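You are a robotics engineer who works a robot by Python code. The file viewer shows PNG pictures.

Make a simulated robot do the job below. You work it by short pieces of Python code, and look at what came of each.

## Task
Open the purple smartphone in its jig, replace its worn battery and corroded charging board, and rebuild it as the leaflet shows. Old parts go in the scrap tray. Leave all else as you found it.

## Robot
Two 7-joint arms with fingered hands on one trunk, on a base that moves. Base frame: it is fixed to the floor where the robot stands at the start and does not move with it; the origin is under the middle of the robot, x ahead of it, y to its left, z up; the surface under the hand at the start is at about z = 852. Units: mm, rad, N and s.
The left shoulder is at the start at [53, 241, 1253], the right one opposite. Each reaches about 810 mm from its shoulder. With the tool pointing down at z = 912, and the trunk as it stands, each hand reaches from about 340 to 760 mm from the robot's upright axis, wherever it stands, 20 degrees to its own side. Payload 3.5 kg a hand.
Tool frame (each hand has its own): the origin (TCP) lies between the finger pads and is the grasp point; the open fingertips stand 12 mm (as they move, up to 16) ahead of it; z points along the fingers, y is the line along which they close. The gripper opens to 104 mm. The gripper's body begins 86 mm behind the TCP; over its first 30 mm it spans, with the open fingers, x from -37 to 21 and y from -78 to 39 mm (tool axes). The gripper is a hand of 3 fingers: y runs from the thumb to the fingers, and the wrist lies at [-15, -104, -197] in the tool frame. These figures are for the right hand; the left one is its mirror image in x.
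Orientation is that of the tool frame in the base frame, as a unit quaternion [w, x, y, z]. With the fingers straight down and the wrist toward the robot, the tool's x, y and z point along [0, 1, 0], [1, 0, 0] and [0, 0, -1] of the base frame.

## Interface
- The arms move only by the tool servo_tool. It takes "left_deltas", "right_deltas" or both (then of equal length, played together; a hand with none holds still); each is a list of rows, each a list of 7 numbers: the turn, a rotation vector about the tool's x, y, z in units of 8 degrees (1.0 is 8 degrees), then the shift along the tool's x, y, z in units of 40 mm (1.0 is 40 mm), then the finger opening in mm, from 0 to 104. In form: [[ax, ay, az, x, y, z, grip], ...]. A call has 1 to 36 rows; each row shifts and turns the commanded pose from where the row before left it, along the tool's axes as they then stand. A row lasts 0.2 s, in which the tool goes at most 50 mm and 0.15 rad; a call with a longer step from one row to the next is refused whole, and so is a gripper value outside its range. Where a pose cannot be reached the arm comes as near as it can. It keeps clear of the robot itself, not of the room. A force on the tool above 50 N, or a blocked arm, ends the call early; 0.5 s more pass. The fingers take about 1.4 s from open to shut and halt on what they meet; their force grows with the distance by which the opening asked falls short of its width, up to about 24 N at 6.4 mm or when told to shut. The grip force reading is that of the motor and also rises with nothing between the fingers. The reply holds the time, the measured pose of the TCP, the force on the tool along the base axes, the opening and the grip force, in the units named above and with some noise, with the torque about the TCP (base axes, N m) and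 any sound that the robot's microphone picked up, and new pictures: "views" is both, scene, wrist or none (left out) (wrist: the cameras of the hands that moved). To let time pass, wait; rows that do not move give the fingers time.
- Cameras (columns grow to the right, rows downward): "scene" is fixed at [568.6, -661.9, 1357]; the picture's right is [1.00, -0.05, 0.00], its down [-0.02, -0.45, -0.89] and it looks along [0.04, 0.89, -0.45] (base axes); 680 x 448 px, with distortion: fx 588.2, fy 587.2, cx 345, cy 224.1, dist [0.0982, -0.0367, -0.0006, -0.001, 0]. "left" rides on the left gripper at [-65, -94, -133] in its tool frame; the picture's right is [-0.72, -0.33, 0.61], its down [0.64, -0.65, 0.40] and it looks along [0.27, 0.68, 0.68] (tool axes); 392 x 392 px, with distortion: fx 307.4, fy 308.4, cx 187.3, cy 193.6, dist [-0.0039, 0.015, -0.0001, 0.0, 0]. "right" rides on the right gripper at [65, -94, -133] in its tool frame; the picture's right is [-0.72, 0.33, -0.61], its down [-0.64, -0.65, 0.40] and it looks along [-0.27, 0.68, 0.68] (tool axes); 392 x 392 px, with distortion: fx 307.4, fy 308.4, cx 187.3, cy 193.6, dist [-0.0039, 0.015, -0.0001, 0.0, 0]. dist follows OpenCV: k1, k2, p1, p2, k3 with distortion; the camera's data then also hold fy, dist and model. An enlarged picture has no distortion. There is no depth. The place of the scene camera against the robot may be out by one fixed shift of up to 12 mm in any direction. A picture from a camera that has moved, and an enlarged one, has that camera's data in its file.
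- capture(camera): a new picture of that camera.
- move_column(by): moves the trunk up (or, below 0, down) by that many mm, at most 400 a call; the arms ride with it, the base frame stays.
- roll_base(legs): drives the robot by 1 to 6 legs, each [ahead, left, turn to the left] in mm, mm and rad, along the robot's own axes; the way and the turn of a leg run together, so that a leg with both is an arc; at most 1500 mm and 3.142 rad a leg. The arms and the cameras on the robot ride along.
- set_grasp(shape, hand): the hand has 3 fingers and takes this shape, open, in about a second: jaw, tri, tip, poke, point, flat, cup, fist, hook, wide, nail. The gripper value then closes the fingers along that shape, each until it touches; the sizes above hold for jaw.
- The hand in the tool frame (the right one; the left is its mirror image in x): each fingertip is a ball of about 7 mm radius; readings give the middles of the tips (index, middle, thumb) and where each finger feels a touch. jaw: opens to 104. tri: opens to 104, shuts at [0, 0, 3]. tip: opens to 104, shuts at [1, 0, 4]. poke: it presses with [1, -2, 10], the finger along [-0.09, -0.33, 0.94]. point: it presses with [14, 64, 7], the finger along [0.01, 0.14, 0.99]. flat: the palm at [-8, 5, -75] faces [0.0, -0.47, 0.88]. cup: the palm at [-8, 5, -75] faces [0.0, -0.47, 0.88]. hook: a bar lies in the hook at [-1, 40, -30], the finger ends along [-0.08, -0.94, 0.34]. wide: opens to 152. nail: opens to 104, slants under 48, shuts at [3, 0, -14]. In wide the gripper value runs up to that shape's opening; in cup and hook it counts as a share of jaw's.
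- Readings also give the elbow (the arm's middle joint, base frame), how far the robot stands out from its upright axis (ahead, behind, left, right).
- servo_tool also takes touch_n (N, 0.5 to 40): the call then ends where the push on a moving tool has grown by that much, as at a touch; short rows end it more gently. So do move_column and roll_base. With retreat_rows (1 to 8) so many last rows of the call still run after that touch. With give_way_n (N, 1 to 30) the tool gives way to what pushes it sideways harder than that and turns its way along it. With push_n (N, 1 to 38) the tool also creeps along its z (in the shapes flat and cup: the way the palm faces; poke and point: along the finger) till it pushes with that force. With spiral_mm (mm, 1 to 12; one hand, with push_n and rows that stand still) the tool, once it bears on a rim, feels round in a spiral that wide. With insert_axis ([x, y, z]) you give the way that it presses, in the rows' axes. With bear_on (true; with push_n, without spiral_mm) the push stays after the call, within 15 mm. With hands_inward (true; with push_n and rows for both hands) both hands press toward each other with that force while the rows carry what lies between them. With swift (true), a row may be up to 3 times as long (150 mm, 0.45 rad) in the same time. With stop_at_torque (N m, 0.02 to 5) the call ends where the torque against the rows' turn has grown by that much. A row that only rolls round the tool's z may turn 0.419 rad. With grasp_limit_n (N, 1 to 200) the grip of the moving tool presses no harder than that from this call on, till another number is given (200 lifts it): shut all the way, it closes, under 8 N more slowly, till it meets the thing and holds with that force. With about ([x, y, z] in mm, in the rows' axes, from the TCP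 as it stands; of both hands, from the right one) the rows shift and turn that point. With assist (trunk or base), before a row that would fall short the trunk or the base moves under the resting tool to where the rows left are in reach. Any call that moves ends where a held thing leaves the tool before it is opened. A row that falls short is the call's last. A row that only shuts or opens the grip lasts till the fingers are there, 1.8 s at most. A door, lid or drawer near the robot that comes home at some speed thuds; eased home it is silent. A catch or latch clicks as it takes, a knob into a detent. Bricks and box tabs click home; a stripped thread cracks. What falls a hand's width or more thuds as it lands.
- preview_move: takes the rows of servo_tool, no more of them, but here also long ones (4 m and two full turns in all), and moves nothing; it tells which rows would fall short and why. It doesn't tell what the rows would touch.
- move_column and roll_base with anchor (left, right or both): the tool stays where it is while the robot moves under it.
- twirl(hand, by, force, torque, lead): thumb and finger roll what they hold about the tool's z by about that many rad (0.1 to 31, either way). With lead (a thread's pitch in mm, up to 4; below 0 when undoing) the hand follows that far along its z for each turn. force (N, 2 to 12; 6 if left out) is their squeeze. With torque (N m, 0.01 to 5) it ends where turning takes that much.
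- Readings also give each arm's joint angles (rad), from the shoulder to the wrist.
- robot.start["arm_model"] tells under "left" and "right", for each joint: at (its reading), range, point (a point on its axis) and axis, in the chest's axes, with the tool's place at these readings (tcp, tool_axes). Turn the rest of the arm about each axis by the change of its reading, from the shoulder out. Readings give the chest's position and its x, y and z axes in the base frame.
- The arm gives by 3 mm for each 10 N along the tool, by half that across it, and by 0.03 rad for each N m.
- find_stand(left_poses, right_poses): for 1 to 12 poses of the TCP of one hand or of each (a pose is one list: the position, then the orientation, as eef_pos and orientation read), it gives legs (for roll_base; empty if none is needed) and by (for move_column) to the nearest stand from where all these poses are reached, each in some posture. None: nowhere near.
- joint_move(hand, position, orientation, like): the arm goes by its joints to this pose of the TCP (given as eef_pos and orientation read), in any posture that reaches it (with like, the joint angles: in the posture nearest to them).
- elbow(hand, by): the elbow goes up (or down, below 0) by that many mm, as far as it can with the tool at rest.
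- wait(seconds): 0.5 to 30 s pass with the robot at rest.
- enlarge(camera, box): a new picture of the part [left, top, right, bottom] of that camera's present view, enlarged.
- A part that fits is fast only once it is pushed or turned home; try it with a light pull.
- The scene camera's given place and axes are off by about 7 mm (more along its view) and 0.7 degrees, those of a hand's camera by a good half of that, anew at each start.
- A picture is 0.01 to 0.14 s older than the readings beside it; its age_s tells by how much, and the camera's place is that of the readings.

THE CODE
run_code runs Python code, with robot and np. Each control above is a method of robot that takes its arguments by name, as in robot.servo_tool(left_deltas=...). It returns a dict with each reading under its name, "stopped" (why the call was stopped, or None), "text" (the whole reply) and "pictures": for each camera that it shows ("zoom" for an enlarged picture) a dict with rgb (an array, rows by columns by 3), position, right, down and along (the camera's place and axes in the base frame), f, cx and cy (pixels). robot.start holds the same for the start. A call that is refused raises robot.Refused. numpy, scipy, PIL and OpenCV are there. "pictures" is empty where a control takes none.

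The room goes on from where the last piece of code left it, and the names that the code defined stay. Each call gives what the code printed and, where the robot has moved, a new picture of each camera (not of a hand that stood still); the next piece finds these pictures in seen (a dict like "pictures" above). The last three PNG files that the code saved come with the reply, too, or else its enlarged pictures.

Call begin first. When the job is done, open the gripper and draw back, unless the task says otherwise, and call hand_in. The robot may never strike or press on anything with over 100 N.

Request:
begin()

```text
The code runs in /workdir/runs/start0.
time_s: 0.0
left_eef_pos: [388.3, 250.5, 993.8]
left_orientation: [0.0, 0.707, 0.707, 0.0]
left_ft_force: [-0.6, -0.2, 0.7]
left_moment: [0.01, -0.01, -0.03]
left_finger_gap: 103.6
left_finger_force: 0.0
left_shape: jaw
left_fingertips: [[-5.4, 57.5, 2.8], [11.1, 59.3, 3.9], [-0.2, -58.2, 1.5]]
left_joint angles: [0.251, 0.517, -0.117, 2.492, 0.408, -1.876, 0.497]
left_elbow: [122.4, 384.8, 996.8]
right_eef_pos: [529.0, -45.9, 1096.4]
right_orientation: [0.0, 0.707, 0.707, -0.001]
right_ft_force: [-0.6, -0.7, 0.1]
right_moment: [0.0, -0.02, -0.01]
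right_finger_gap: 103.4
right_finger_force: 0.0
right_shape: jaw
right_fingertips: [[6.5, 57.2, 3.4], [-11.4, 58.4, 2.9], [0.2, -59.9, 2.0]]
right_joint angles: [1.623, 0.375, -1.389, 1.758, 0.934, -1.593, 1.316]
right_elbow: [344.2, -327.4, 1243.6]
trunk travel left (down, up): [-349.0, 405.0]
robot x, y, heading: [-2.1, -0.4, 0.003]
stands out: [605.0, 240.0, 455.0, 385.0]
chest position: [33.3, -0.1, 1255.3]
chest axes: [[0.9958, 0.0, -0.0916], [0.0, 1.0, 0.0], [0.0916, 0.0, 0.9958]]
at 0 s; pictures: scene, right, left
```

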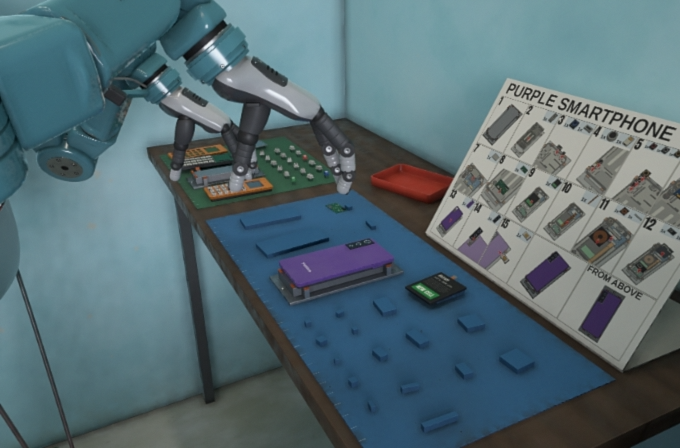

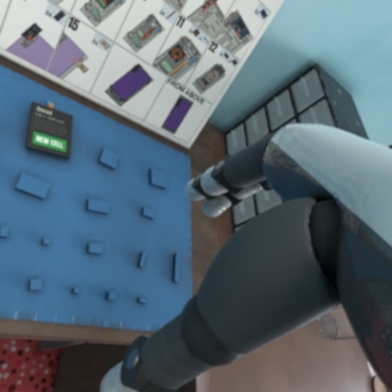

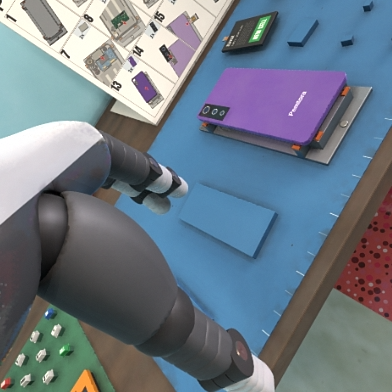

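```python
from PIL import Image
import cv2, os
print(robot.start.keys())
for k,v in robot.start['pictures'].items(): print(k,{a:b for a,b in v.items() if a!='rgb'})
r=robot.enlarge(camera='scene',box=[420,70,680,380])
print(r['pictures']['zoom']['rgb'].shape, {a:b for a,b in r['pictures']['zoom'].items() if a!='rgb'})
r=robot.enlarge(camera='scene',box=[200,170,480,350])
r=robot.enlarge(camera='scene',box=[140,120,400,240])
```

```text
dict_keys(['stopped', 'text', 'time_s', 'left_eef_pos', 'left_orientation', 'left_ft_force', 'left_moment', 'left_finger_gap', 'left_finger_force', 'left_shape', 'left_fingertips', 'left_joint angles', 'left_elbow', 'right_eef_pos', 'right_orientation', 'right_ft_force', 'right_moment', 'right_finger_gap', 'right_finger_force', 'right_shape', 'right_fingertips', 'right_joint angles', 'right_elbow', 'trunk travel left (down, up)', 'robot x, y, heading', 'stands out', 'chest position', 'chest axes', 'pictures', 'arm_model'])
scene {'position': array([ 568.6, -661.9, 1357. ]), 'right': array([ 0.9988, -0.0486,  0.    ]), 'down': array([-0.0219, -0.4496, -0.8929]), 'along': array([ 0.0434,  0.8919, -0.4502]), 'f': 588.2, 'cx': 345.0, 'cy': 224.1, 'fy': 587.2, 'dist': array([ 0.0982, -0.0367, -0.0006, -0.001 ,  0.    ]), 'model': 'radial', 'age_s': 0.038}
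right {'position': array([ 434.8,   18.9, 1228.7]), 'right': array([ 0.3273, -0.7204,  0.6116]), 'down': array([-0.6533, -0.6401, -0.4044]), 'along': array([ 0.6827, -0.2672, -0.6801]), 'f': 307.4, 'cx': 187.3, 'cy': 193.6, 'fy': 308.4, 'dist': array([-0.0039,  0.015 , -0.0001,  0.    ,  0.    ]), 'model': 'radial', 'age_s': 0.052}
left {'position': array([ 294. ,  185.1, 1126.6]), 'right': array([-0.3256, -0.7198, -0.6131]), 'down': array([-0.6522,  0.6404, -0.4056]), 'along': array([ 0.6846,  0.2679, -0.678 ]), 'f': 307.4, 'cx': 187.3, 'cy': 193.6, 'fy': 308.4, 'dist': array([-0.0039,  0.015 , -0.0001,  0.    ,  0.    ]), 'model': 'radial', 'age_s': 0.053}
(449, 680, 3) {'position': array([ 568.6, -661.9, 1357. ]), 'right': array([ 0.9988, -0.0486,  0.    ]), 'down': array([-0.0219, -0.4496, -0.8929]), 'along': array([ 0.0434,  0.8919, -0.4502]), 'f': 857.2, 'cx': 188.6, 'cy': 223.0, 'age_s': 0.038}
at 0 s; pictures: 002_zoom.png, 003_zoom.png, 004_zoom.png
```

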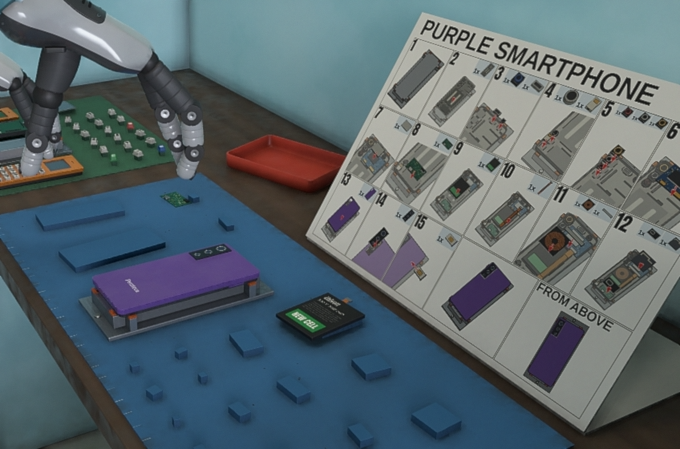

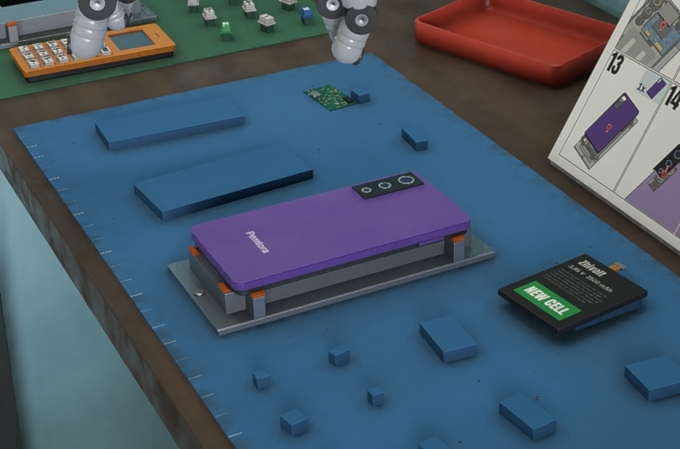

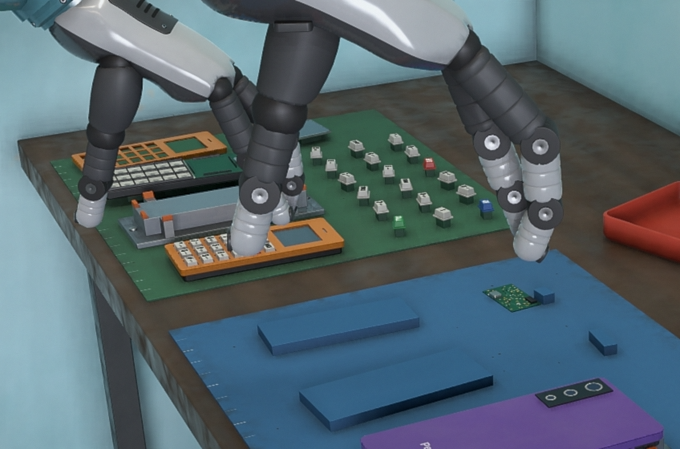

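```python
r=robot.enlarge(camera='scene',box=[475,90,595,170])
r=robot.enlarge(camera='scene',box=[570,110,680,215])
r=robot.enlarge(camera='scene',box=[440,145,560,225])
```

```text
at 0 s; pictures: 005_zoom.png, 006_zoom.png, 007_zoom.png
```

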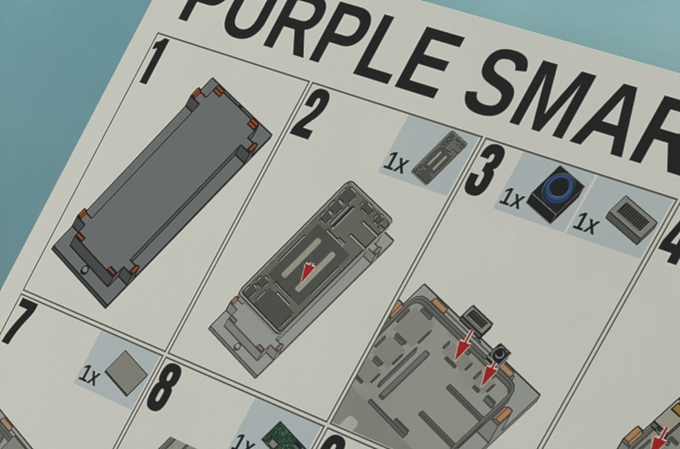

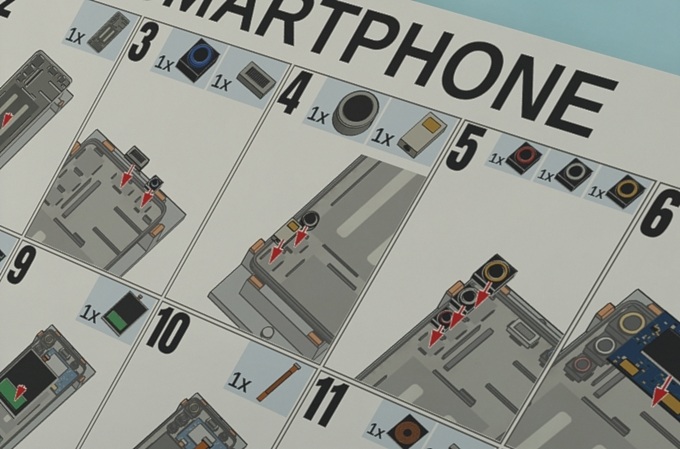

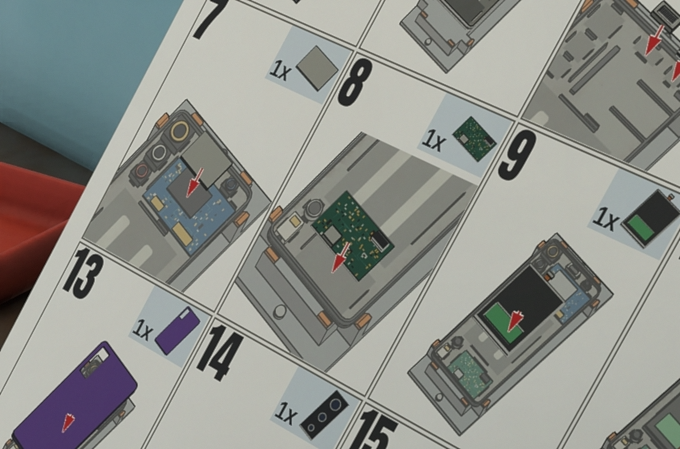

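```python
r=robot.enlarge(camera='scene',box=[545,180,680,290])
r=robot.enlarge(camera='scene',box=[425,195,545,280])
r=robot.enlarge(camera='scene',box=[510,240,660,350])
```

```text
at 0 s; pictures: 008_zoom.png, 009_zoom.png, 010_zoom.png
```

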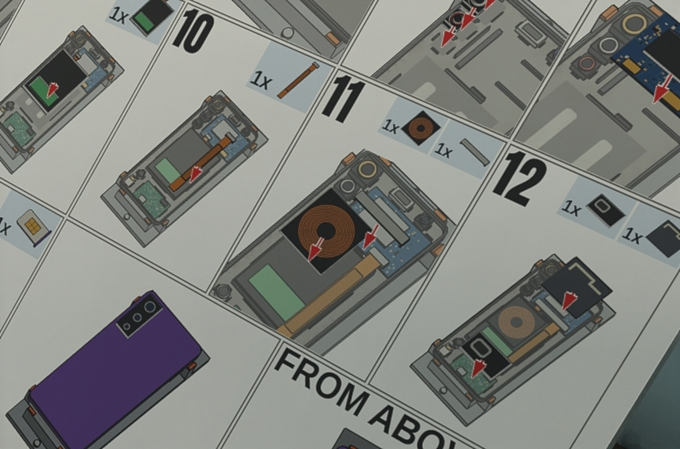

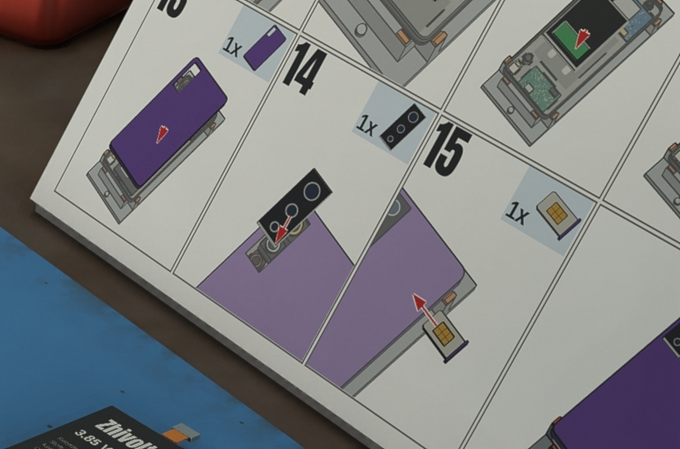

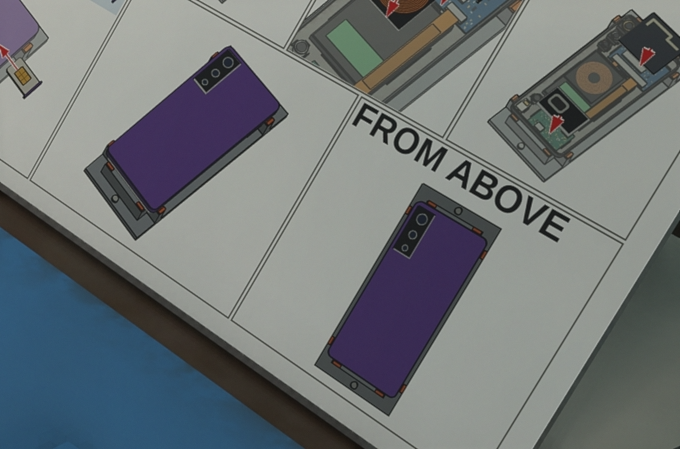

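```python
r=robot.enlarge(camera='left',box=[190,10,385,205])
r=robot.enlarge(camera='scene',box=[265,225,410,315])
r=robot.enlarge(camera='scene',box=[330,230,410,290])
print(robot.start['arm_model'])
```

```text
{'left': {'at': [0.25045, 0.51697, -0.11641, 2.49216, 0.40911, -1.87553, 0.4969], 'range': [[-1.15192, 2.96706], [-0.40143, 2.56563], [-2.56563, 2.56563], [0.03491, 2.51327], [-2.86234, 2.86234], [-2.00713, 2.00713], [-3.00197, 3.00197]], 'point': [[20.0, 173.5, 0.0], [20.0, 240.5, 0.0], [39.5, 285.2, -76.2], [113.1, 386.7, -248.5], [176.5, 352.4, -188.8], [255.8, 266.4, -40.0], [292.8, 266.4, -80.7]], 'axis': [[0.0, -1.0, 0.0], [0.9688, 0.0, 0.2479], [-0.2155, -0.4943, 0.8422], [0.0091, -0.8634, -0.5044], [-0.4189, 0.4547, -0.7859], [-0.3528, -0.8791, -0.3205], [-0.6724, 0.0, 0.7402]], 'slides': [False, False, False, False, False, False, False], 'tcp': [377.8, 251.3, -226.8], 'tool_axes': [[0.0001, 1.0, 0.0], [0.9958, -0.0001, 0.0916], [0.0916, 0.0, -0.9958]]}, 'right': {'at': [1.62298, 0.37594, -1.39015, 1.75842, 0.93358, -1.59331, 1.3158], 'range': [[-1.15192, 2.96706], [-0.40143, 2.56563], [-2.56563, 2.56563], [0.03491, 2.51327], [-2.86234, 2.86234], [-2.00713, 2.00713], [-3.00197, 3.00197]], 'point': [[20.0, -173.5, 0.0], [20.0, -240.5, 0.0], [104.1, -273.7, 4.4], [310.3, -325.0, 20.3], [353.7, -244.2, 39.3], [386.2, -61.1, 74.5], [423.2, -61.1, 33.8]], 'axis': [[0.0, -1.0, 0.0], [0.0521, 0.0, -0.9986], [0.9289, -0.3671, 0.0485], [-0.1172, -0.1672, 0.9789], [0.1719, 0.9674, 0.1858], [0.7165, -0.2523, 0.6504], [0.672, -0.0005, -0.7405]], 'slides': [False, False, False, False, False, False, False], 'tcp': [508.2, -46.1, -112.4], 'tool_axes': [[0.0003, 1.0, -0.0004], [0.9958, -0.0003, 0.0911], [0.0911, -0.0004, -0.9958]]}}
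at 0 s; pictures: 011_zoom.png, 012_zoom.png, 013_zoom.png
```

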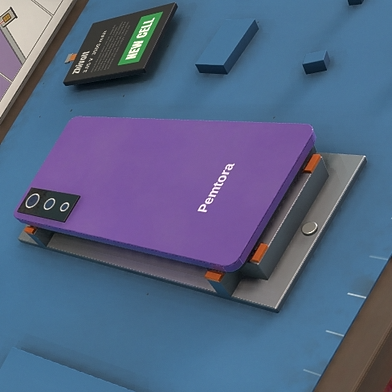

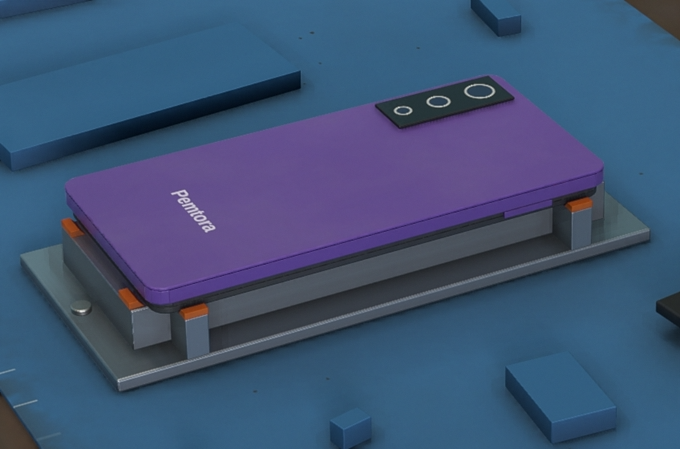

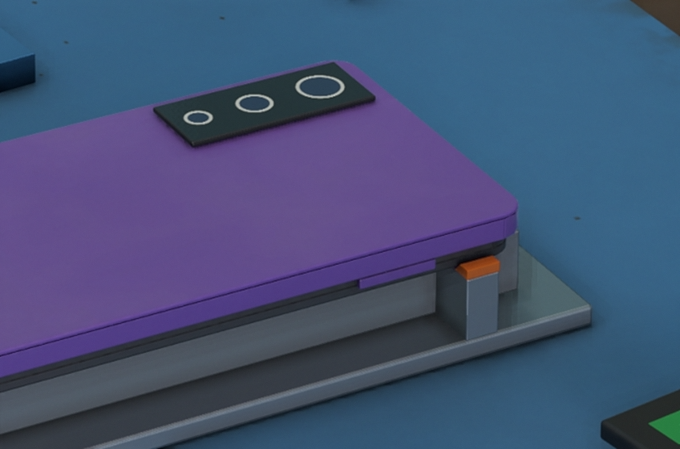

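```python
lib = r'''
import numpy as np, cv2, pickle, time
from PIL import Image, ImageDraw
from scipy.spatial.transform import Rotation as Rot
np.set_printoptions(precision=2, suppress=True, linewidth=160)
def q2R(q): 
    return Rot.from_quat([q[1],q[2],q[3],q[0]]).as_matrix()
def R2q(R):
    x,y,z,w=Rot.from_matrix(R).as_quat(); return [float(w),float(x),float(y),float(z)]
def camR(p):
    M=np.array([p['right'],p['down'],p['along']],float).T
    U,S,Vt=np.linalg.svd(M); return U@Vt
def Kd(p):
    K=np.array([[p['f'],0,p['cx']],[0,p.get('fy',p['f']),p['cy']],[0,0,1]],float)
    return K,np.array(p.get('dist',np.zeros(5)),float)
def ray(p,uv):
    K,d=Kd(p)
    n=cv2.undistortPoints(np.array(uv,float).reshape(-1,1,2),K,d).reshape(-1,2)
    v=np.c_[n,np.ones(len(n))]@camR(p).T
    return v/np.linalg.norm(v,axis=1,keepdims=True)
def onz(p,uv,z):
    v=ray(p,uv); o=np.array(p['position'],float)
    t=(z-o[2])/v[:,2]
    return (o+v*t[:,None]).squeeze()
def proj(p,X):
    K,d=Kd(p); X=np.array(X,float).reshape(-1,3)
    Xc=(X-np.array(p['position']))@camR(p)
    uv,_=cv2.projectPoints(Xc,np.zeros(3),np.zeros(3),K,d)
    return uv.reshape(-1,2).squeeze()
def tri(obs):
    A=np.zeros((3,3));b=np.zeros(3)
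    for p,uv in obs:
        v=ray(p,uv)[0]; M=np.eye(3)-np.outer(v,v); A+=M; b+=M@np.array(p['position'])
    X=np.linalg.solve(A,b)
    res=[float(np.linalg.norm(np.cross(X-np.array(p['position']),ray(p,uv)[0]))) for p,uv in obs]
    return X,np.round(res,2)
'''
open('lib1.py','w').write(lib); exec(lib)
S0=robot.start['pictures']
for n,uv,z in [('phone BL',(279,261),880),('phone BR',(298,283),880),('phone TR',(393,259),880),('phone TL',(371,238),880),('batt',(436,289),862),('newboard',(336,208),860),('tray',(412,183),855),('matTL',(351,190),854),('matBL',(206,222),854),('matTR',(613,379),854),('ped big1',(271,219),860),('ped big2',(293,243),860),('leafL',(426,234),852),('leafR',(622,370),852)]:
    print(n,onz(S0['scene'],uv,z))
L=S0['left']
for n,s,l in [('BL',(279,261),(309,146)),('BR',(298,283),(346,72)),('TR',(393,259),(227,68)),('TL',(371,238),(198,117))]:
    print(n,tri([(S0['scene'],s),(L,l)]))
```

```text
phone BL [502.79 157.09 880.  ]
phone BR [534.6   90.13 880.  ]
phone TR [685.72 154.46 880.  ]
phone TL [656.68 227.81 880.  ]
batt [744.62  91.38 862.  ]
newboard [602.13 394.64 860.  ]
tray [773.83 526.19 855.  ]
matTL [637.87 496.65 854.  ]
matBL [353.52 356.29 854.  ]
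matTR [ 925.62 -104.68  854.  ]
ped big1 [476.68 351.2  860.  ]
ped big2 [521.37 253.16 860.  ]
leafL [764.4  290.78 852.  ]
leafR [945.7  -86.57 852.  ]
BL (array([496.2 , 153.74, 875.47]), array([8.67, 8.67]))
BR (array([530.05,  81.23, 880.65]), array([6.42, 6.42]))
TR (array([682.94, 150.17, 878.09]), array([4.52, 4.52]))
TL (array([653.17, 223.06, 876.44]), array([6.31, 6.31]))
at 0 s; pictures: none, as the robot has not moved
```

```python
t0=time.time()
A=[]
for i in range(6):
    r=robot.wait(seconds=0.5)
    A.append(list(r['right_eef_pos'])+list(r['right_orientation'])+list(r['left_eef_pos'])+list(r['robot x, y, heading']))
with np.printoptions(precision=4): print(np.array(A))
print(time.time()-t0)
print(r['text'])
r=robot.capture(camera='right'); print(r.keys()); print(r['text'])
```

```text
[[ 529.1    -46.    1096.3      0.       0.707    0.707   -0.001  388.4    250.5    993.8     -2.1     -0.4      0.003]
 [ 529.1    -45.9   1096.4      0.       0.707    0.707   -0.001  388.3    250.5    993.8     -2.1     -0.4      0.003]
 [ 529.     -45.9   1096.4      0.       0.707    0.707   -0.001  388.4    250.5    993.8     -2.1     -0.4      0.003]
 [ 529.     -45.9   1096.4      0.       0.707    0.707   -0.001  388.4    250.5    993.8     -2.1     -0.4      0.003]
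 [ 529.     -45.9   1096.4      0.       0.707    0.707   -0.001  388.4    250.5    993.8     -2.1     -0.4      0.003]
 [ 529.     -45.9   1096.4      0.       0.707    0.707   -0.001  388.4    250.5    993.8     -2.1     -0.4      0.003]]
1.6685302257537842
time_s: 3.1
left_eef_pos: [388.4, 250.5, 993.8]
left_orientation: [0.0, 0.707, 0.707, 0.0]
left_ft_force: [-0.2, -0.1, -0.5]
left_mean force: [0.08, 0.66, -0.05]
left_moment: [-0.01, 0.0, 0.02]
left_finger_gap: 103.6
left_finger_force: 0.0
left_shape: jaw
left_fingertips: [[-5.4, 57.5, 2.8], [11.1, 59.3, 3.9], [-0.2, -58.2, 1.5]]
left_joint angles: [0.251, 0.517, -0.117, 2.492, 0.408, -1.876, 0.497]
left_elbow: [122.4, 384.8, 996.8]
right_eef_pos: [529.0, -45.9, 1096.4]
right_orientation: [0.0, 0.707, 0.707, -0.001]
right_ft_force: [-0.3, -0.8, 0.2]
right_mean force: [0.06, 0.09, 0.31]
right_moment: [0.01, -0.01, -0.01]
right_finger_gap: 103.4
right_finger_force: 0.1
right_shape: jaw
right_fingertips: [[6.5, 57.2, 3.4], [-11.4, 58.4, 2.9], [0.2, -59.9, 2.0]]
right_joint angles: [1.623, 0.375, -1.389, 1.758, 0.934, -1.593, 1.316]
right_elbow: [344.2, -327.4, 1243.6]
trunk travel left (down, up): [-349.0, 405.0]
robot x, y, heading: [-2.1, -0.4, 0.003]
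stands out: [605.0, 240.0, 455.0, 385.0]
chest position: [33.3, -0.1, 1255.3]
chest axes: [[0.9958, 0.0, -0.0916], [0.0, 1.0, 0.0], [0.0916, 0.0, 0.9958]]
dict_keys(['stopped', 'text', 'taken', 'pictures'])
taken
at 3 s; pictures: scene
```

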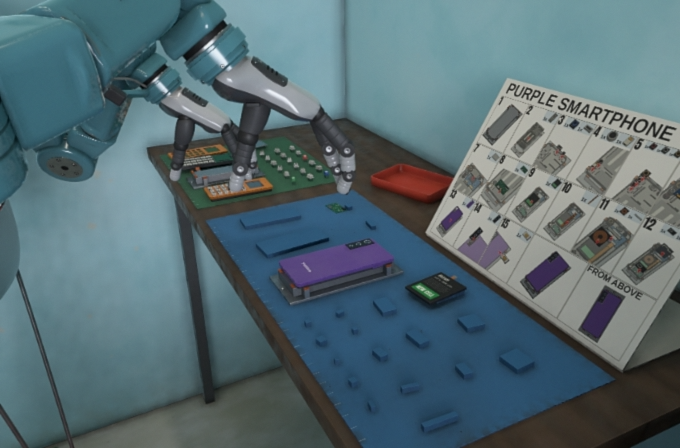

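```python
lib2 = r'''
ST={'r':None}
GR={'left':104.0,'right':104.0}
def upd(r):
    if r is not None and 'left_eef_pos' in r: ST['r']=r
    return r
def pose(h,r=None):
    r=r or ST['r']; return np.array(r[h+'_eef_pos'],float), q2R(r[h+'_orientation'])
def Rz(a): return Rot.from_euler('z',a,degrees=True).as_matrix()
def Rx(a): return Rot.from_euler('x',a,degrees=True).as_matrix()
def Ry(a): return Rot.from_euler('y',a,degrees=True).as_matrix()
RD=np.array([[0,1,0],[1,0,0],[0,0,-1.]]).T
def mkrows(p0,R0,wps,grip,step=40,astep=0.13):
    rows=[];p=np.array(p0,float);R=R0.copy()
    for wp in wps:
        p1=np.array(wp[0],float);R1=wp[1] if wp[1] is not None else R
        g=wp[2] if len(wp)>2 and wp[2] is not None else grip
        rv=Rot.from_matrix(R.T@R1).as_rotvec()
        n=max(1,int(np.ceil(np.linalg.norm(p1-p)/step-1e-9)),int(np.ceil(np.linalg.norm(rv)/astep-1e-9)))
        dp=(p1-p)/n; dR=Rot.from_rotvec(rv/n).as_matrix()
        for i in range(n):
            rows.append([float(x) for x in (list(rv/n/np.radians(8))+list(R.T@dp/40)+[g])])
            R=R@dR
        p=p1;R=R1;grip=g
    return rows
def servo(h,rows,**kw):
    kw.setdefault('views','none')
    r=None
    for i in range(0,len(rows),36):
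        r=upd(robot.servo_tool(**{h+'_deltas':rows[i:i+36]},**kw)); GR[h]=rows[i:i+36][-1][6]
        if r['stopped']: print('STOPPED:',r['stopped']); break
    return r
def brief(h,r=None):
    r=r or ST['r']; p,R=pose(h,r)
    print(h,'p',p,'F',r.get(h+'_mean force',r[h+'_ft_force']),'gap',r[h+'_finger_gap'],'gf',r[h+'_finger_force'],'t',r['time_s'])
def extra(r):
    import re
    ls=[l for l in r['text'].split('\n') if not re.match(r'^(time_s|(left|right)_(eef_pos|orientation|ft_force|moment|finger_gap|finger_force|shape|fingertips|joint angles|elbow|mean force)|trunk travel|robot x|stands out|chest )',l)]
    if ls: print('  >>',' | '.join(ls))
def goto(h,p1=None,R1=None,grip=None,step=40,astep=0.13,quiet=False,**kw):
    p0,R0=pose(h)
    p1=p0 if p1 is None else np.array(p1,float); R1=R0 if R1 is None else R1
    g=GR[h] if grip is None else grip
    r=servo(h,mkrows(p0,R0,[(p1,R1)],g,step,astep),**kw)
    if not quiet:
        p,R=pose(h); print(h,'err',p-p1,'rot',np.degrees(Rot.from_matrix(R@R1.T).as_rotvec())); extra(r)
    return r
def prev(h,wps):
    p0,R0=pose(h)
    r=robot.preview_move(**{h+'_deltas':mkrows(p0,R0,wps,GR[h],step=100,astep=0.3)[:36]})
    print(r['text']); return r
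'''
open('lib2.py','w').write(lib2); exec(lib2)
upd(robot.wait(seconds=0.5))
goto('left',[420,250,1060])
r=upd(robot.roll_base(legs=[[0,0,0.432]])); print(r['text'])
r=upd(robot.roll_base(legs=[[90,-70,0]])); print(r['text'])
```

```text
left err [0.4 1.4 0.3] rot [0.08 0.08 0.  ]
  >> left joints allow a turn about the tool's z of: [4.014, -1.745]
time_s: 6.1
left_eef_pos: [277.8, 402.8, 1060.0]
left_orientation: [0.0, 0.541, 0.841, 0.0]
left_ft_force: [-0.8, 1.2, -0.5]
left_moment: [0.02, -0.04, -0.04]
left_finger_gap: 103.6
left_finger_force: 0.0
left_shape: jaw
left_fingertips: [[-5.4, 57.5, 2.8], [11.1, 59.3, 3.9], [-0.2, -58.2, 1.5]]
left_joint angles: [0.602, 0.634, -0.225, 2.403, 0.637, -1.997, 0.661]
left_elbow: [6.9, 458.8, 1049.7]
right_eef_pos: [500.7, 177.4, 1096.7]
right_orientation: [0.0, 0.542, 0.841, 0.0]
right_ft_force: [-0.1, 0.0, 0.4]
right_moment: [0.01, 0.02, 0.02]
right_finger_gap: 103.4
right_finger_force: 0.0
right_shape: jaw
right_fingertips: [[6.5, 57.2, 3.4], [-11.4, 58.4, 2.9], [0.2, -59.9, 2.0]]
right_joint angles: [1.623, 0.375, -1.391, 1.758, 0.934, -1.593, 1.316]
right_elbow: [449.6, -150.5, 1246.8]
trunk travel left (down, up): [-349.0, 405.0]
robot x, y, heading: [0.0, 1.4, 0.428]
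stands out: [605.0, 240.0, 486.0, 386.0]
chest position: [30.0, 13.6, 1255.2]
chest axes: [[0.9057, 0.4138, -0.0916], [-0.4155, 0.9096, 0.0002], [0.0835, 0.0379, 0.9958]]
time_s: 7.6
left_eef_pos: [387.0, 375.9, 1059.9]
left_orientation: [0.0, 0.541, 0.841, 0.0]
left_ft_force: [0.7, 0.2, 0.0]
left_moment: [0.03, 0.03, -0.03]
left_finger_gap: 103.6
left_finger_force: 0.1
left_shape: jaw
left_fingertips: [[-5.4, 57.5, 2.8], [11.1, 59.3, 3.9], [-0.2, -58.2, 1.5]]
left_joint angles: [0.602, 0.634, -0.225, 2.403, 0.637, -1.997, 0.661]
left_elbow: [117.2, 432.5, 1052.8]
right_eef_pos: [609.9, 150.7, 1095.7]
right_orientation: [0.0, 0.542, 0.841, 0.0]
right_ft_force: [-0.3, 0.4, 0.2]
right_moment: [-0.07, 0.03, 0.02]
right_finger_gap: 103.4
right_finger_force: 0.0
right_shape: jaw
right_fingertips: [[6.5, 57.2, 3.4], [-11.4, 58.4, 2.9], [0.2, -59.9, 2.0]]
right_joint angles: [1.623, 0.375, -1.391, 1.758, 0.934, -1.593, 1.316]
right_elbow: [559.0, -178.9, 1245.1]
trunk travel left (down, up): [-349.0, 405.0]
robot x, y, heading: [108.5, -27.0, 0.431]
stands out: [606.0, 240.0, 485.0, 386.0]
chest position: [140.1, -12.3, 1254.5]
chest axes: [[0.9058, 0.4134, -0.0924], [-0.4152, 0.9098, 0.0005], [0.0843, 0.0379, 0.9957]]
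at 8 s; pictures: scene, right, left
```

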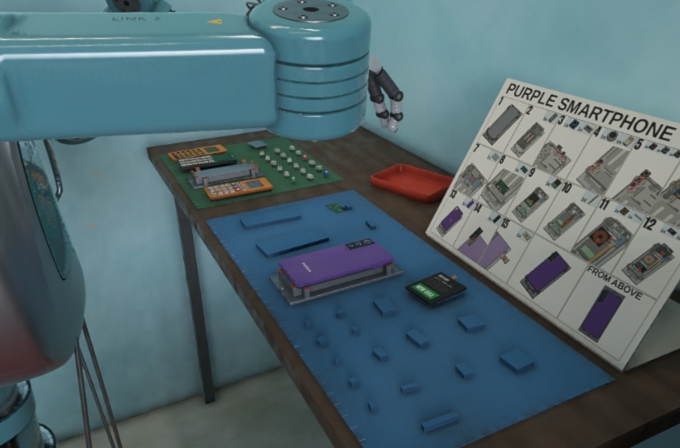

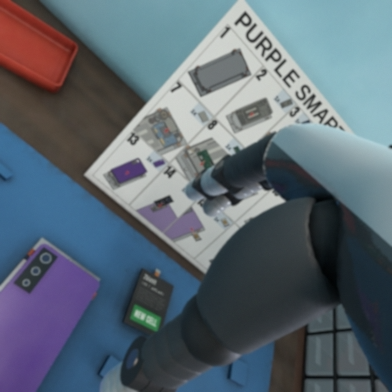

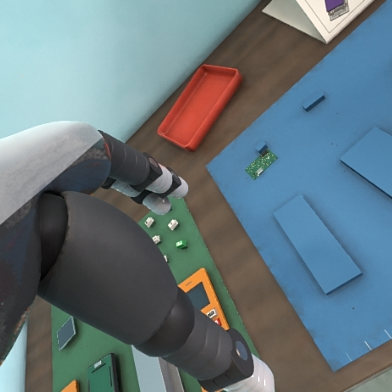

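```python
def up(img,s=2): return cv2.resize(img,None,fx=s,fy=s,interpolation=cv2.INTER_CUBIC)
def zoom(cam,box): return robot.enlarge(camera=cam,box=[float(b) for b in box])['pictures']['zoom']
def save(img,name): Image.fromarray(np.ascontiguousarray(img)).save(name)
z1=zoom('left',[230,130,295,195]); z2=zoom('right',[160,120,235,195]); z3=zoom('right',[115,260,185,340])
print({a:b for a,b in z1.items() if a!='rgb'})
save(up(z1['rgb']),'a.png'); save(up(z2['rgb']),'b.png'); save(up(z3['rgb']),'c.png')
```

```text
{'position': array([ 329.1,  277.1, 1194.1]), 'right': array([ 0.  , -0.79, -0.61]), 'down': array([-0.86,  0.31, -0.4 ]), 'along': array([ 0.51,  0.53, -0.68]), 'f': 1853.5, 'cx': -257.5, 'cy': 382.7, 'age_s': 0.04}
at 8 s; pictures: a.png, b.png, c.png
```

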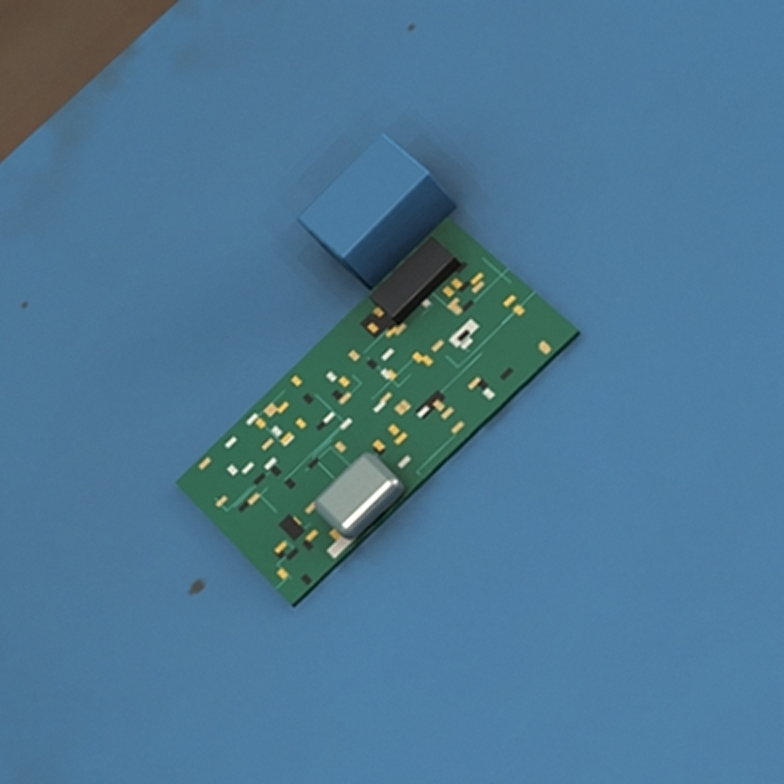

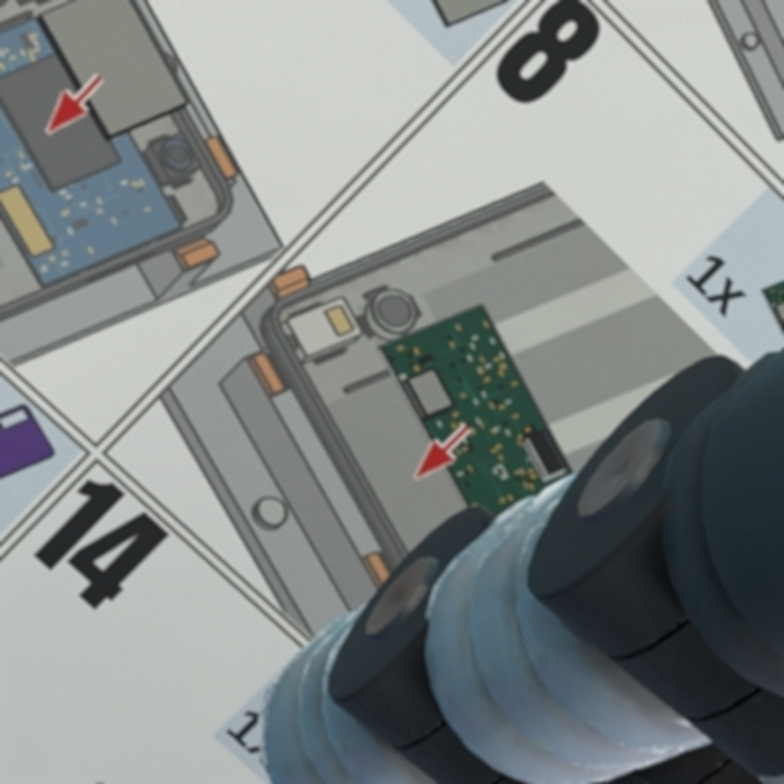

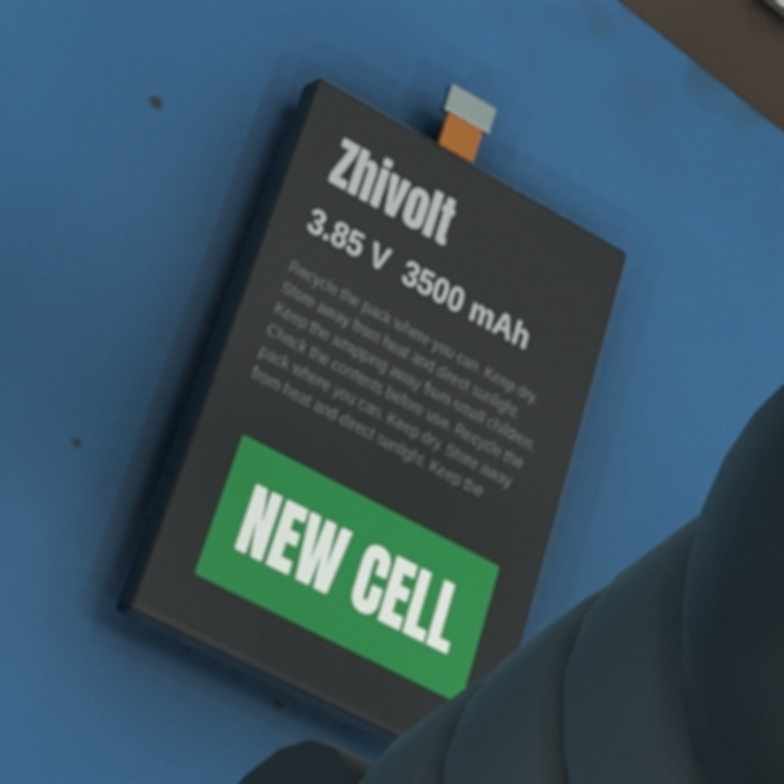

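```python
lib3 = r'''
TH={'a':24.75}
def TB(): return Rz(TH['a'])
def pose(h,r=None):
    r=r or ST['r']; return TB().T@np.array(r[h+'_eef_pos'],float), TB().T@q2R(r[h+'_orientation'])
def force(h,r=None):
    r=r or ST['r']; return TB().T@np.array(r.get(h+'_mean force',r[h+'_ft_force']),float)
def brief(h,r=None):
    r=r or ST['r']; p,R=pose(h,r)
    print(h,'p',p,'F',force(h,r),'gap',r[h+'_finger_gap'],'gf',r[h+'_finger_force'],'t',r['time_s'])
def ori(yaw=0,tx=0,ty=0): return Rz(yaw)@RD@Rx(tx)@Ry(ty)
CAL={'left':np.zeros(6),'right':np.zeros(6),'scene':np.zeros(6)}
def fix(p,cam=None,cal=None):
    raw=p.get('raw',p); cam=cam or p['cam']
    c=CAL[cam] if cal is None else cal
    R=TB().T@camR(raw); o=TB().T@np.array(raw['position'],float)
    o=o+R@c[3:]; R=R@Rot.from_rotvec(c[:3]).as_matrix()
    q=dict(raw); q.update(position=o,right=R[:,0],down=R[:,1],along=R[:,2],cam=cam,raw=raw); return q
def cap(cam): 
    r=robot.capture(camera=cam)['pictures']; return fix(r[cam],cam)
def zoom(cam,box): return fix(robot.enlarge(camera=cam,box=[float(b) for b in box])['pictures']['zoom'],cam)
def up(img,s=2): return cv2.resize(img,None,fx=s,fy=s,interpolation=cv2.INTER_CUBIC)
def save(img,name): Image.fromarray(np.ascontiguousarray(img)).save(name)
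def tiles(cam,pts,mag=6,full=None):
    full=full or cap(cam); H,W=full['rgb'].shape[:2]
    uv=proj(full,pts).reshape(-1,2)
    x0,y0=np.maximum(uv.min(0)-3,0); x1,y1=np.minimum(uv.max(0)+3,[W,H])
    w,hh=W/mag,H/mag
    nx=max(1,int(np.ceil((x1-x0-4)/(w-4)))); ny=max(1,int(np.ceil((y1-y0-4)/(hh-4))))
    xs=np.linspace(x0,x1-w,nx) if nx>1 else [(x0+x1-w)/2]; ys=np.linspace(y0,y1-hh,ny) if ny>1 else [(y0+y1-hh)/2]
    hull=cv2.convexHull(uv.astype(np.float32)); out=[]
    for y in ys:
        for x in xs:
            x=min(max(x,0),W-w); y=min(max(y,0),H-hh)
            a,_=cv2.intersectConvexConvex(hull,np.array([[x,y],[x+w,y],[x+w,y+hh],[x,y+hh]],np.float32))
            if a>0 or (nx==1 and ny==1): out.append(zoom(cam,[x,y,x+w,y+hh]))
    return out
def boxpts(u0,u1,v0,v1,z0,z1=None):
    return np.array([[u,v,z] for u in (u0,u1) for v in (v0,v1) for z in (z0,z0 if z1 is None else z1)],float)
def sample(ts,X):
    sh=X.shape[:2]; Xf=X.reshape(-1,3); out=np.zeros(sh+(3,),np.uint8); best=np.full(sh,-1.0)
    for p in ts:
        if 'cam' in p: p=fix(p)
        Xc=(Xf-p['position'])@camR(p); H,W=p['rgb'].shape[:2]
        x=Xc[:,0]/Xc[:,2]; y=Xc[:,1]/Xc[:,2]
        if 'dist' in p:
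            k=p['dist']; r2=x*x+y*y; s=1+k[0]*r2+k[1]*r2*r2
            x,y=x*s+2*k[2]*x*y+k[3]*(r2+2*x*x), y*s+k[2]*(r2+2*y*y)+2*k[3]*x*y
        mx=(x*p['f']+p['cx']).reshape(sh).astype(np.float32); my=(y*p.get('fy',p['f'])+p['cy']).reshape(sh).astype(np.float32)
        m=np.minimum(np.minimum(mx,W-1-mx),np.minimum(my,H-1-my)); m[(Xc[:,2]<=0).reshape(sh)]=-5
        im=cv2.remap(p['rgb'],mx,my,cv2.INTER_CUBIC,borderMode=cv2.BORDER_REPLICATE)
        k=(m>best)&(m>=0); out[k]=im[k]; best[k]=m[k]
    return out
def gam(im,g): return (255*(im/255.)**g).astype(np.uint8) if g!=1 else im
def ortho(ts,u0,u1,v0,v1,z,s=8,grid=10,g=1,marks=()):
    us=u1-(np.arange(int((u1-u0)*s))+.5)/s; vs=v1-(np.arange(int((v1-v0)*s))+.5)/s
    U,V=np.meshgrid(us,vs,indexing='ij'); im=gam(sample(ts,np.dstack([U,V,np.full_like(U,z)])),g)
    if grid:
        ov=im.copy()
        for u in np.arange(np.ceil(u0/grid)*grid,u1,grid):
            y=int(round((u1-u)*s-.5)); cv2.line(ov,(0,y),(im.shape[1],y),(255,255,0),1)
        for v in np.arange(np.ceil(v0/grid)*grid,v1,grid):
            x=int(round((v1-v)*s-.5)); cv2.line(ov,(x,0),(x,im.shape[0]),(255,255,0),1)
        im=cv2.addWeighted(im,.78,ov,.22,0)
        for u in np.arange(np.ceil(u0/grid)*grid,u1,grid): cv2.putText(im,'%g'%u,(1,int((u1-u)*s)-2),0,.38,(255,255,0),1,cv2.LINE_AA)
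        for v in np.arange(np.ceil(v0/grid)*grid,v1,grid): cv2.putText(im,'%g'%v,(int((v1-v)*s)+2,11),0,.38,(255,255,0),1,cv2.LINE_AA)
    for m in marks: cv2.drawMarker(im,(int(round((v1-m[1])*s-.5)),int(round((u1-m[0])*s-.5))),(255,0,0),cv2.MARKER_CROSS,11,1)
    return im
def virt(ts,c,w,npx=800,hh=None,g=1,upv=(0,0,1)):
    p=fix(ts[0]); c=np.array(c,float); a=c-p['position']; d=np.linalg.norm(a); a/=d
    r=np.cross(a,upv); r/=np.linalg.norm(r); dn=np.cross(a,r)
    hh=hh or w; ny=int(npx*hh/w); s=npx/w
    xs=(np.arange(npx)-(npx-1)/2)/s; ys=(np.arange(ny)-(ny-1)/2)/s
    X=c+xs[None,:,None]*r+ys[:,None,None]*dn
    return dict(rgb=gam(sample(ts,X),g),position=p['position'],right=r,down=dn,along=a,f=d*s,cx=(npx-1)/2,cy=(ny-1)/2)
def look(cam,c,w,hh=None,npx=800,g=1,mag=6,upv=(0,0,1)):
    full=cap(cam); c=np.array(c,float); a=c-full['position']; a/=np.linalg.norm(a)
    r=np.cross(a,upv); r/=np.linalg.norm(r); dn=np.cross(a,r); hh=hh or w
    ts=tiles(cam,[c+i*r*w/2+j*dn*hh/2 for i in(-1,1) for j in (-1,1)],mag,full)
    v=virt(ts,c,w,npx,hh,g,upv); v['ts']=ts; return v
CM={'right':(np.array([65,-94,-133.]),np.array([[-0.72,0.33,-0.61],[-0.64,-0.65,0.40],[-0.27,0.68,0.68]]).T),
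    'left':(np.array([-65,-94,-133.]),np.array([[-0.72,-0.33,0.61],[0.64,-0.65,0.40],[0.27,0.68,0.68]]).T)}
def viewpos(h,target,R,d=260,px=None):
    px=px or ((95,190) if h=='right' else (285,190))
    c,M=CM[h]; v=M@np.array([(px[0]-187.3)/307.4,(px[1]-193.6)/308.4,1]); v/=np.linalg.norm(v)
    return np.array(target,float)-R@(c+v*d)
'''
open('lib3.py','w').write(lib3); exec(lib3)
brief('left');brief('right')
tg=[610,-140,875]
for yaw,tx,ty in [(0,0,0),(40,0,0),(80,0,0),(-30,0,0),(20,20,0),(60,20,15)]:
    R=ori(yaw,tx,ty); p=viewpos('right',tg,R,320); print(yaw,tx,ty,p,R[:,2]); prev('right',[(p,R)])
```

```text
left p [ 508.83  179.35 1059.9 ] F [ 0.72 -0.11  0.  ] gap 103.6 gf 0.1 t 7.6
right p [ 616.97 -118.48 1095.7 ] F [-0.1   0.49  0.2 ] gap 103.4 gf 0.0 t 7.6
0 0 0 [ 523.25 -190.77 1005.68] [ 0.  0. -1.]
every row is in reach
right fingertips at the last pose, as now bent (base frame): [[605.0, 76.0, 1003.0], [613.0, 61.0, 1002.0], [501.0, 21.0, 1004.0]]
40 0 0 [ 576.18 -234.65 1005.68] [ 0.  0. -1.]
every row is in reach
right fingertips at the last pose, as now bent (base frame): [[641.0, 84.0, 1003.0], [656.0, 77.0, 1002.0], [596.0, -25.0, 1004.0]]
80 0 0 [ 644.93 -234.25 1005.68] [ 0.  0. -1.]
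every row is in reach
right fingertips at the last pose, as now bent (base frame): [[663.0, 113.0, 1003.0], [679.0, 118.0, 1002.0], [699.0, 1.0, 1004.0]]
-30 0 0 [ 509.49 -140.59 1005.68] [ 0.  0. -1.]
every row is in reach
right fingertips at the last pose, as now bent (base frame): [[580.0, 87.0, 1003.0], [579.0, 70.0, 1002.0], [462.0, 91.0, 1004.0]]
20 20 0 [ 592.76 -200.3  1027.47] [-0.32 -0.12 -0.94]
every row is in reach
right fingertips at the last pose, as now bent (base frame): [[656.0, 109.0, 1005.0], [668.0, 97.0, 1004.0], [582.0, 27.0, 1046.0]]
60 20 15 [ 660.34 -218.53 1010.94] [-0.39 -0.16 -0.91]
every row is in reach
right fingertips at the last pose, as now bent (base frame): [[689.0, 133.0, 990.0], [705.0, 131.0, 985.0], [685.0, 23.0, 1030.0]]
at 8 s; pictures: scene
```

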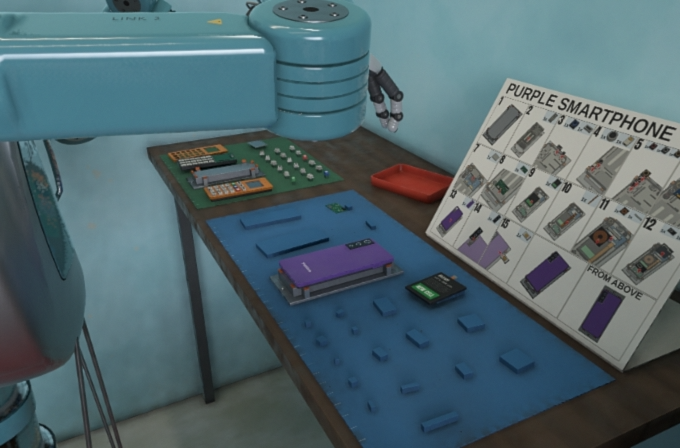

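```python
VW={'right':[],'left':[]}
def survey(h,tg,R,d,mag=4,px=None):
    goto(h,viewpos(h,tg,R,d,px),R); upd(robot.wait(seconds=0.5))
    full=cap(h); t0=time.time()
    ts=tiles(h,boxpts(500,770,-250,-35,860,882),mag,full)
    VW[h].append(dict(full=full,ts=ts,pose=pose(h))); print(len(ts),time.time()-t0)
    return ts
ts=survey('right',[630,-140,875],ori(20,20,0),320)
save(ortho(ts,490,780,-260,-20,880,s=3.5,grid=20),'a.png')
```

```text
right err [-0.31  0.11  1.13] rot [0.3  0.23 0.03]
  >> right joints allow a turn about the tool's z of: [1.92, -1.396]
11 4.873072147369385
at 9 s; pictures: scene, right, a.png
```

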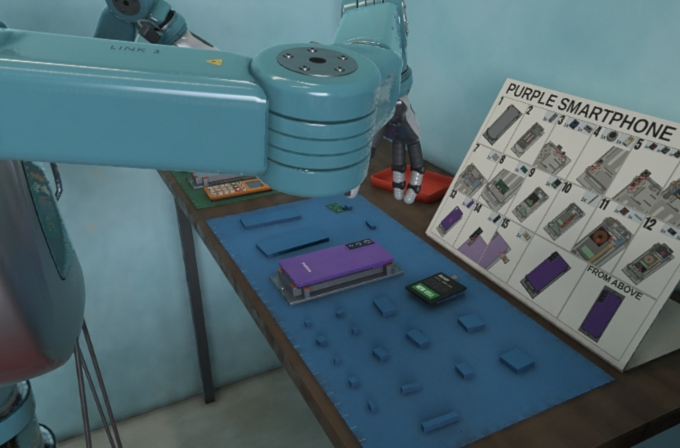

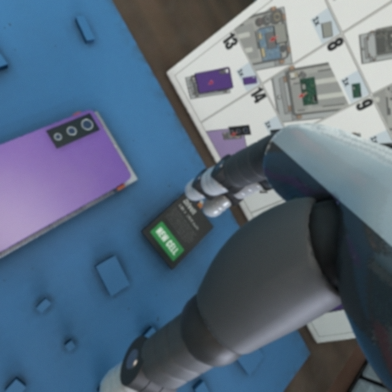

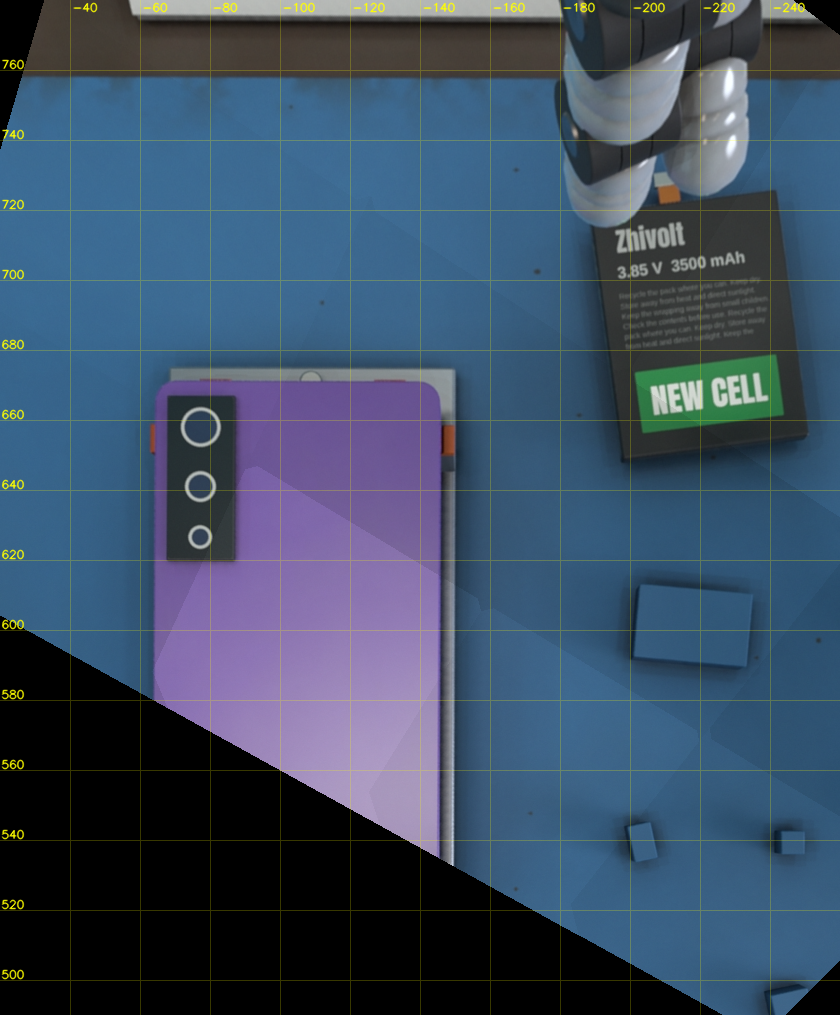

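```python
for (yaw,tx,ty,d,px,tg) in [(60,20,15,260,(110,150),[640,-140,875]),(90,0,0,250,(110,150),[630,-140,875]),(45,-10,0,260,(130,110),[640,-140,875]),(0,0,0,250,(110,150),[640,-140,875]),(-40,0,0,300,(110,150),[640,-140,875]),(-20,25,-10,260,(100,200),[620,-130,875]),(0,10,20,380,(100,200),[620,-140,875])]:
    R=ori(yaw,tx,ty); p=viewpos('right',tg,R,d,px)
    tips=[p+R@np.array(t) for t in ([6,59,3],[0,-60,2])]
    print(p,min(t[2] for t in tips))
    if min(t[2] for t in tips)<915: print('skip'); continue
    survey('right',tg,R,d,px=px)
ims=[ortho(v['ts'],490,780,-260,-20,880,s=1.3,grid=0) for v in VW['right']]
while len(ims)%4: ims.append(ims[0]*0)
save(np.vstack([np.hstack(ims[i:i+4]) for i in range(0,len(ims),4)]),'a.png')
```

```text
[ 678.87 -230.84  941.8 ] 920.3528335977412
right err [-2.44  0.81  2.6 ] rot [-0.38 -0.25 -0.8 ]
  >> right hand out of reach, approached as far as the arm can: row 6 (row 6: the arm is stretched; short by 4.0 mm and 0.017 rad) | right joints allow a turn about the tool's z of: [0.0, 0.0]
12 5.646418333053589
[ 695.37 -211.87  929.05] 926.0452745515853
right err [-1.68  0.65  0.75] rot [-0.09  0.14  0.07]
  >> right joints allow a turn about the tool's z of: [0.0, 0.0]
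15 6.388422966003418
[ 616.49 -268.64  893.28] 880.8906772962689
skip
[ 568.13 -205.37  929.05] 926.0452745515853
right err [3.28 2.62 0.35] rot [-0.13 -0.22 -0.25]
  >> right joints allow a turn about the tool's z of: [1.92, -3.84]
15 6.362856864929199
[ 517.46 -122.61  966.45] 963.4543294619024
right err [-0.35 -1.81 -0.25] rot [-0.06 -0.25 -0.28]
  >> right joints allow a turn about the tool's z of: [0.873, -1.92]
12 5.193395376205444
[ 603.03 -155.93  977.04] 948.4810335503518
right err [-0.04 -0.27 -0.84] rot [0.09 0.27 0.01]
  >> right joints allow a turn about the tool's z of: [0.873, -1.92]
12 5.499282121658325
[ 533.62 -236.39 1051.85] 1040.8487006081057
right err [-1.34 -0.84 -0.55] rot [ 0.28 -0.01  0.19]
  >> right joints allow a turn about the tool's z of: [2.094, -3.665]
9 4.189980983734131
at 23 s; pictures: scene, right, a.png
```

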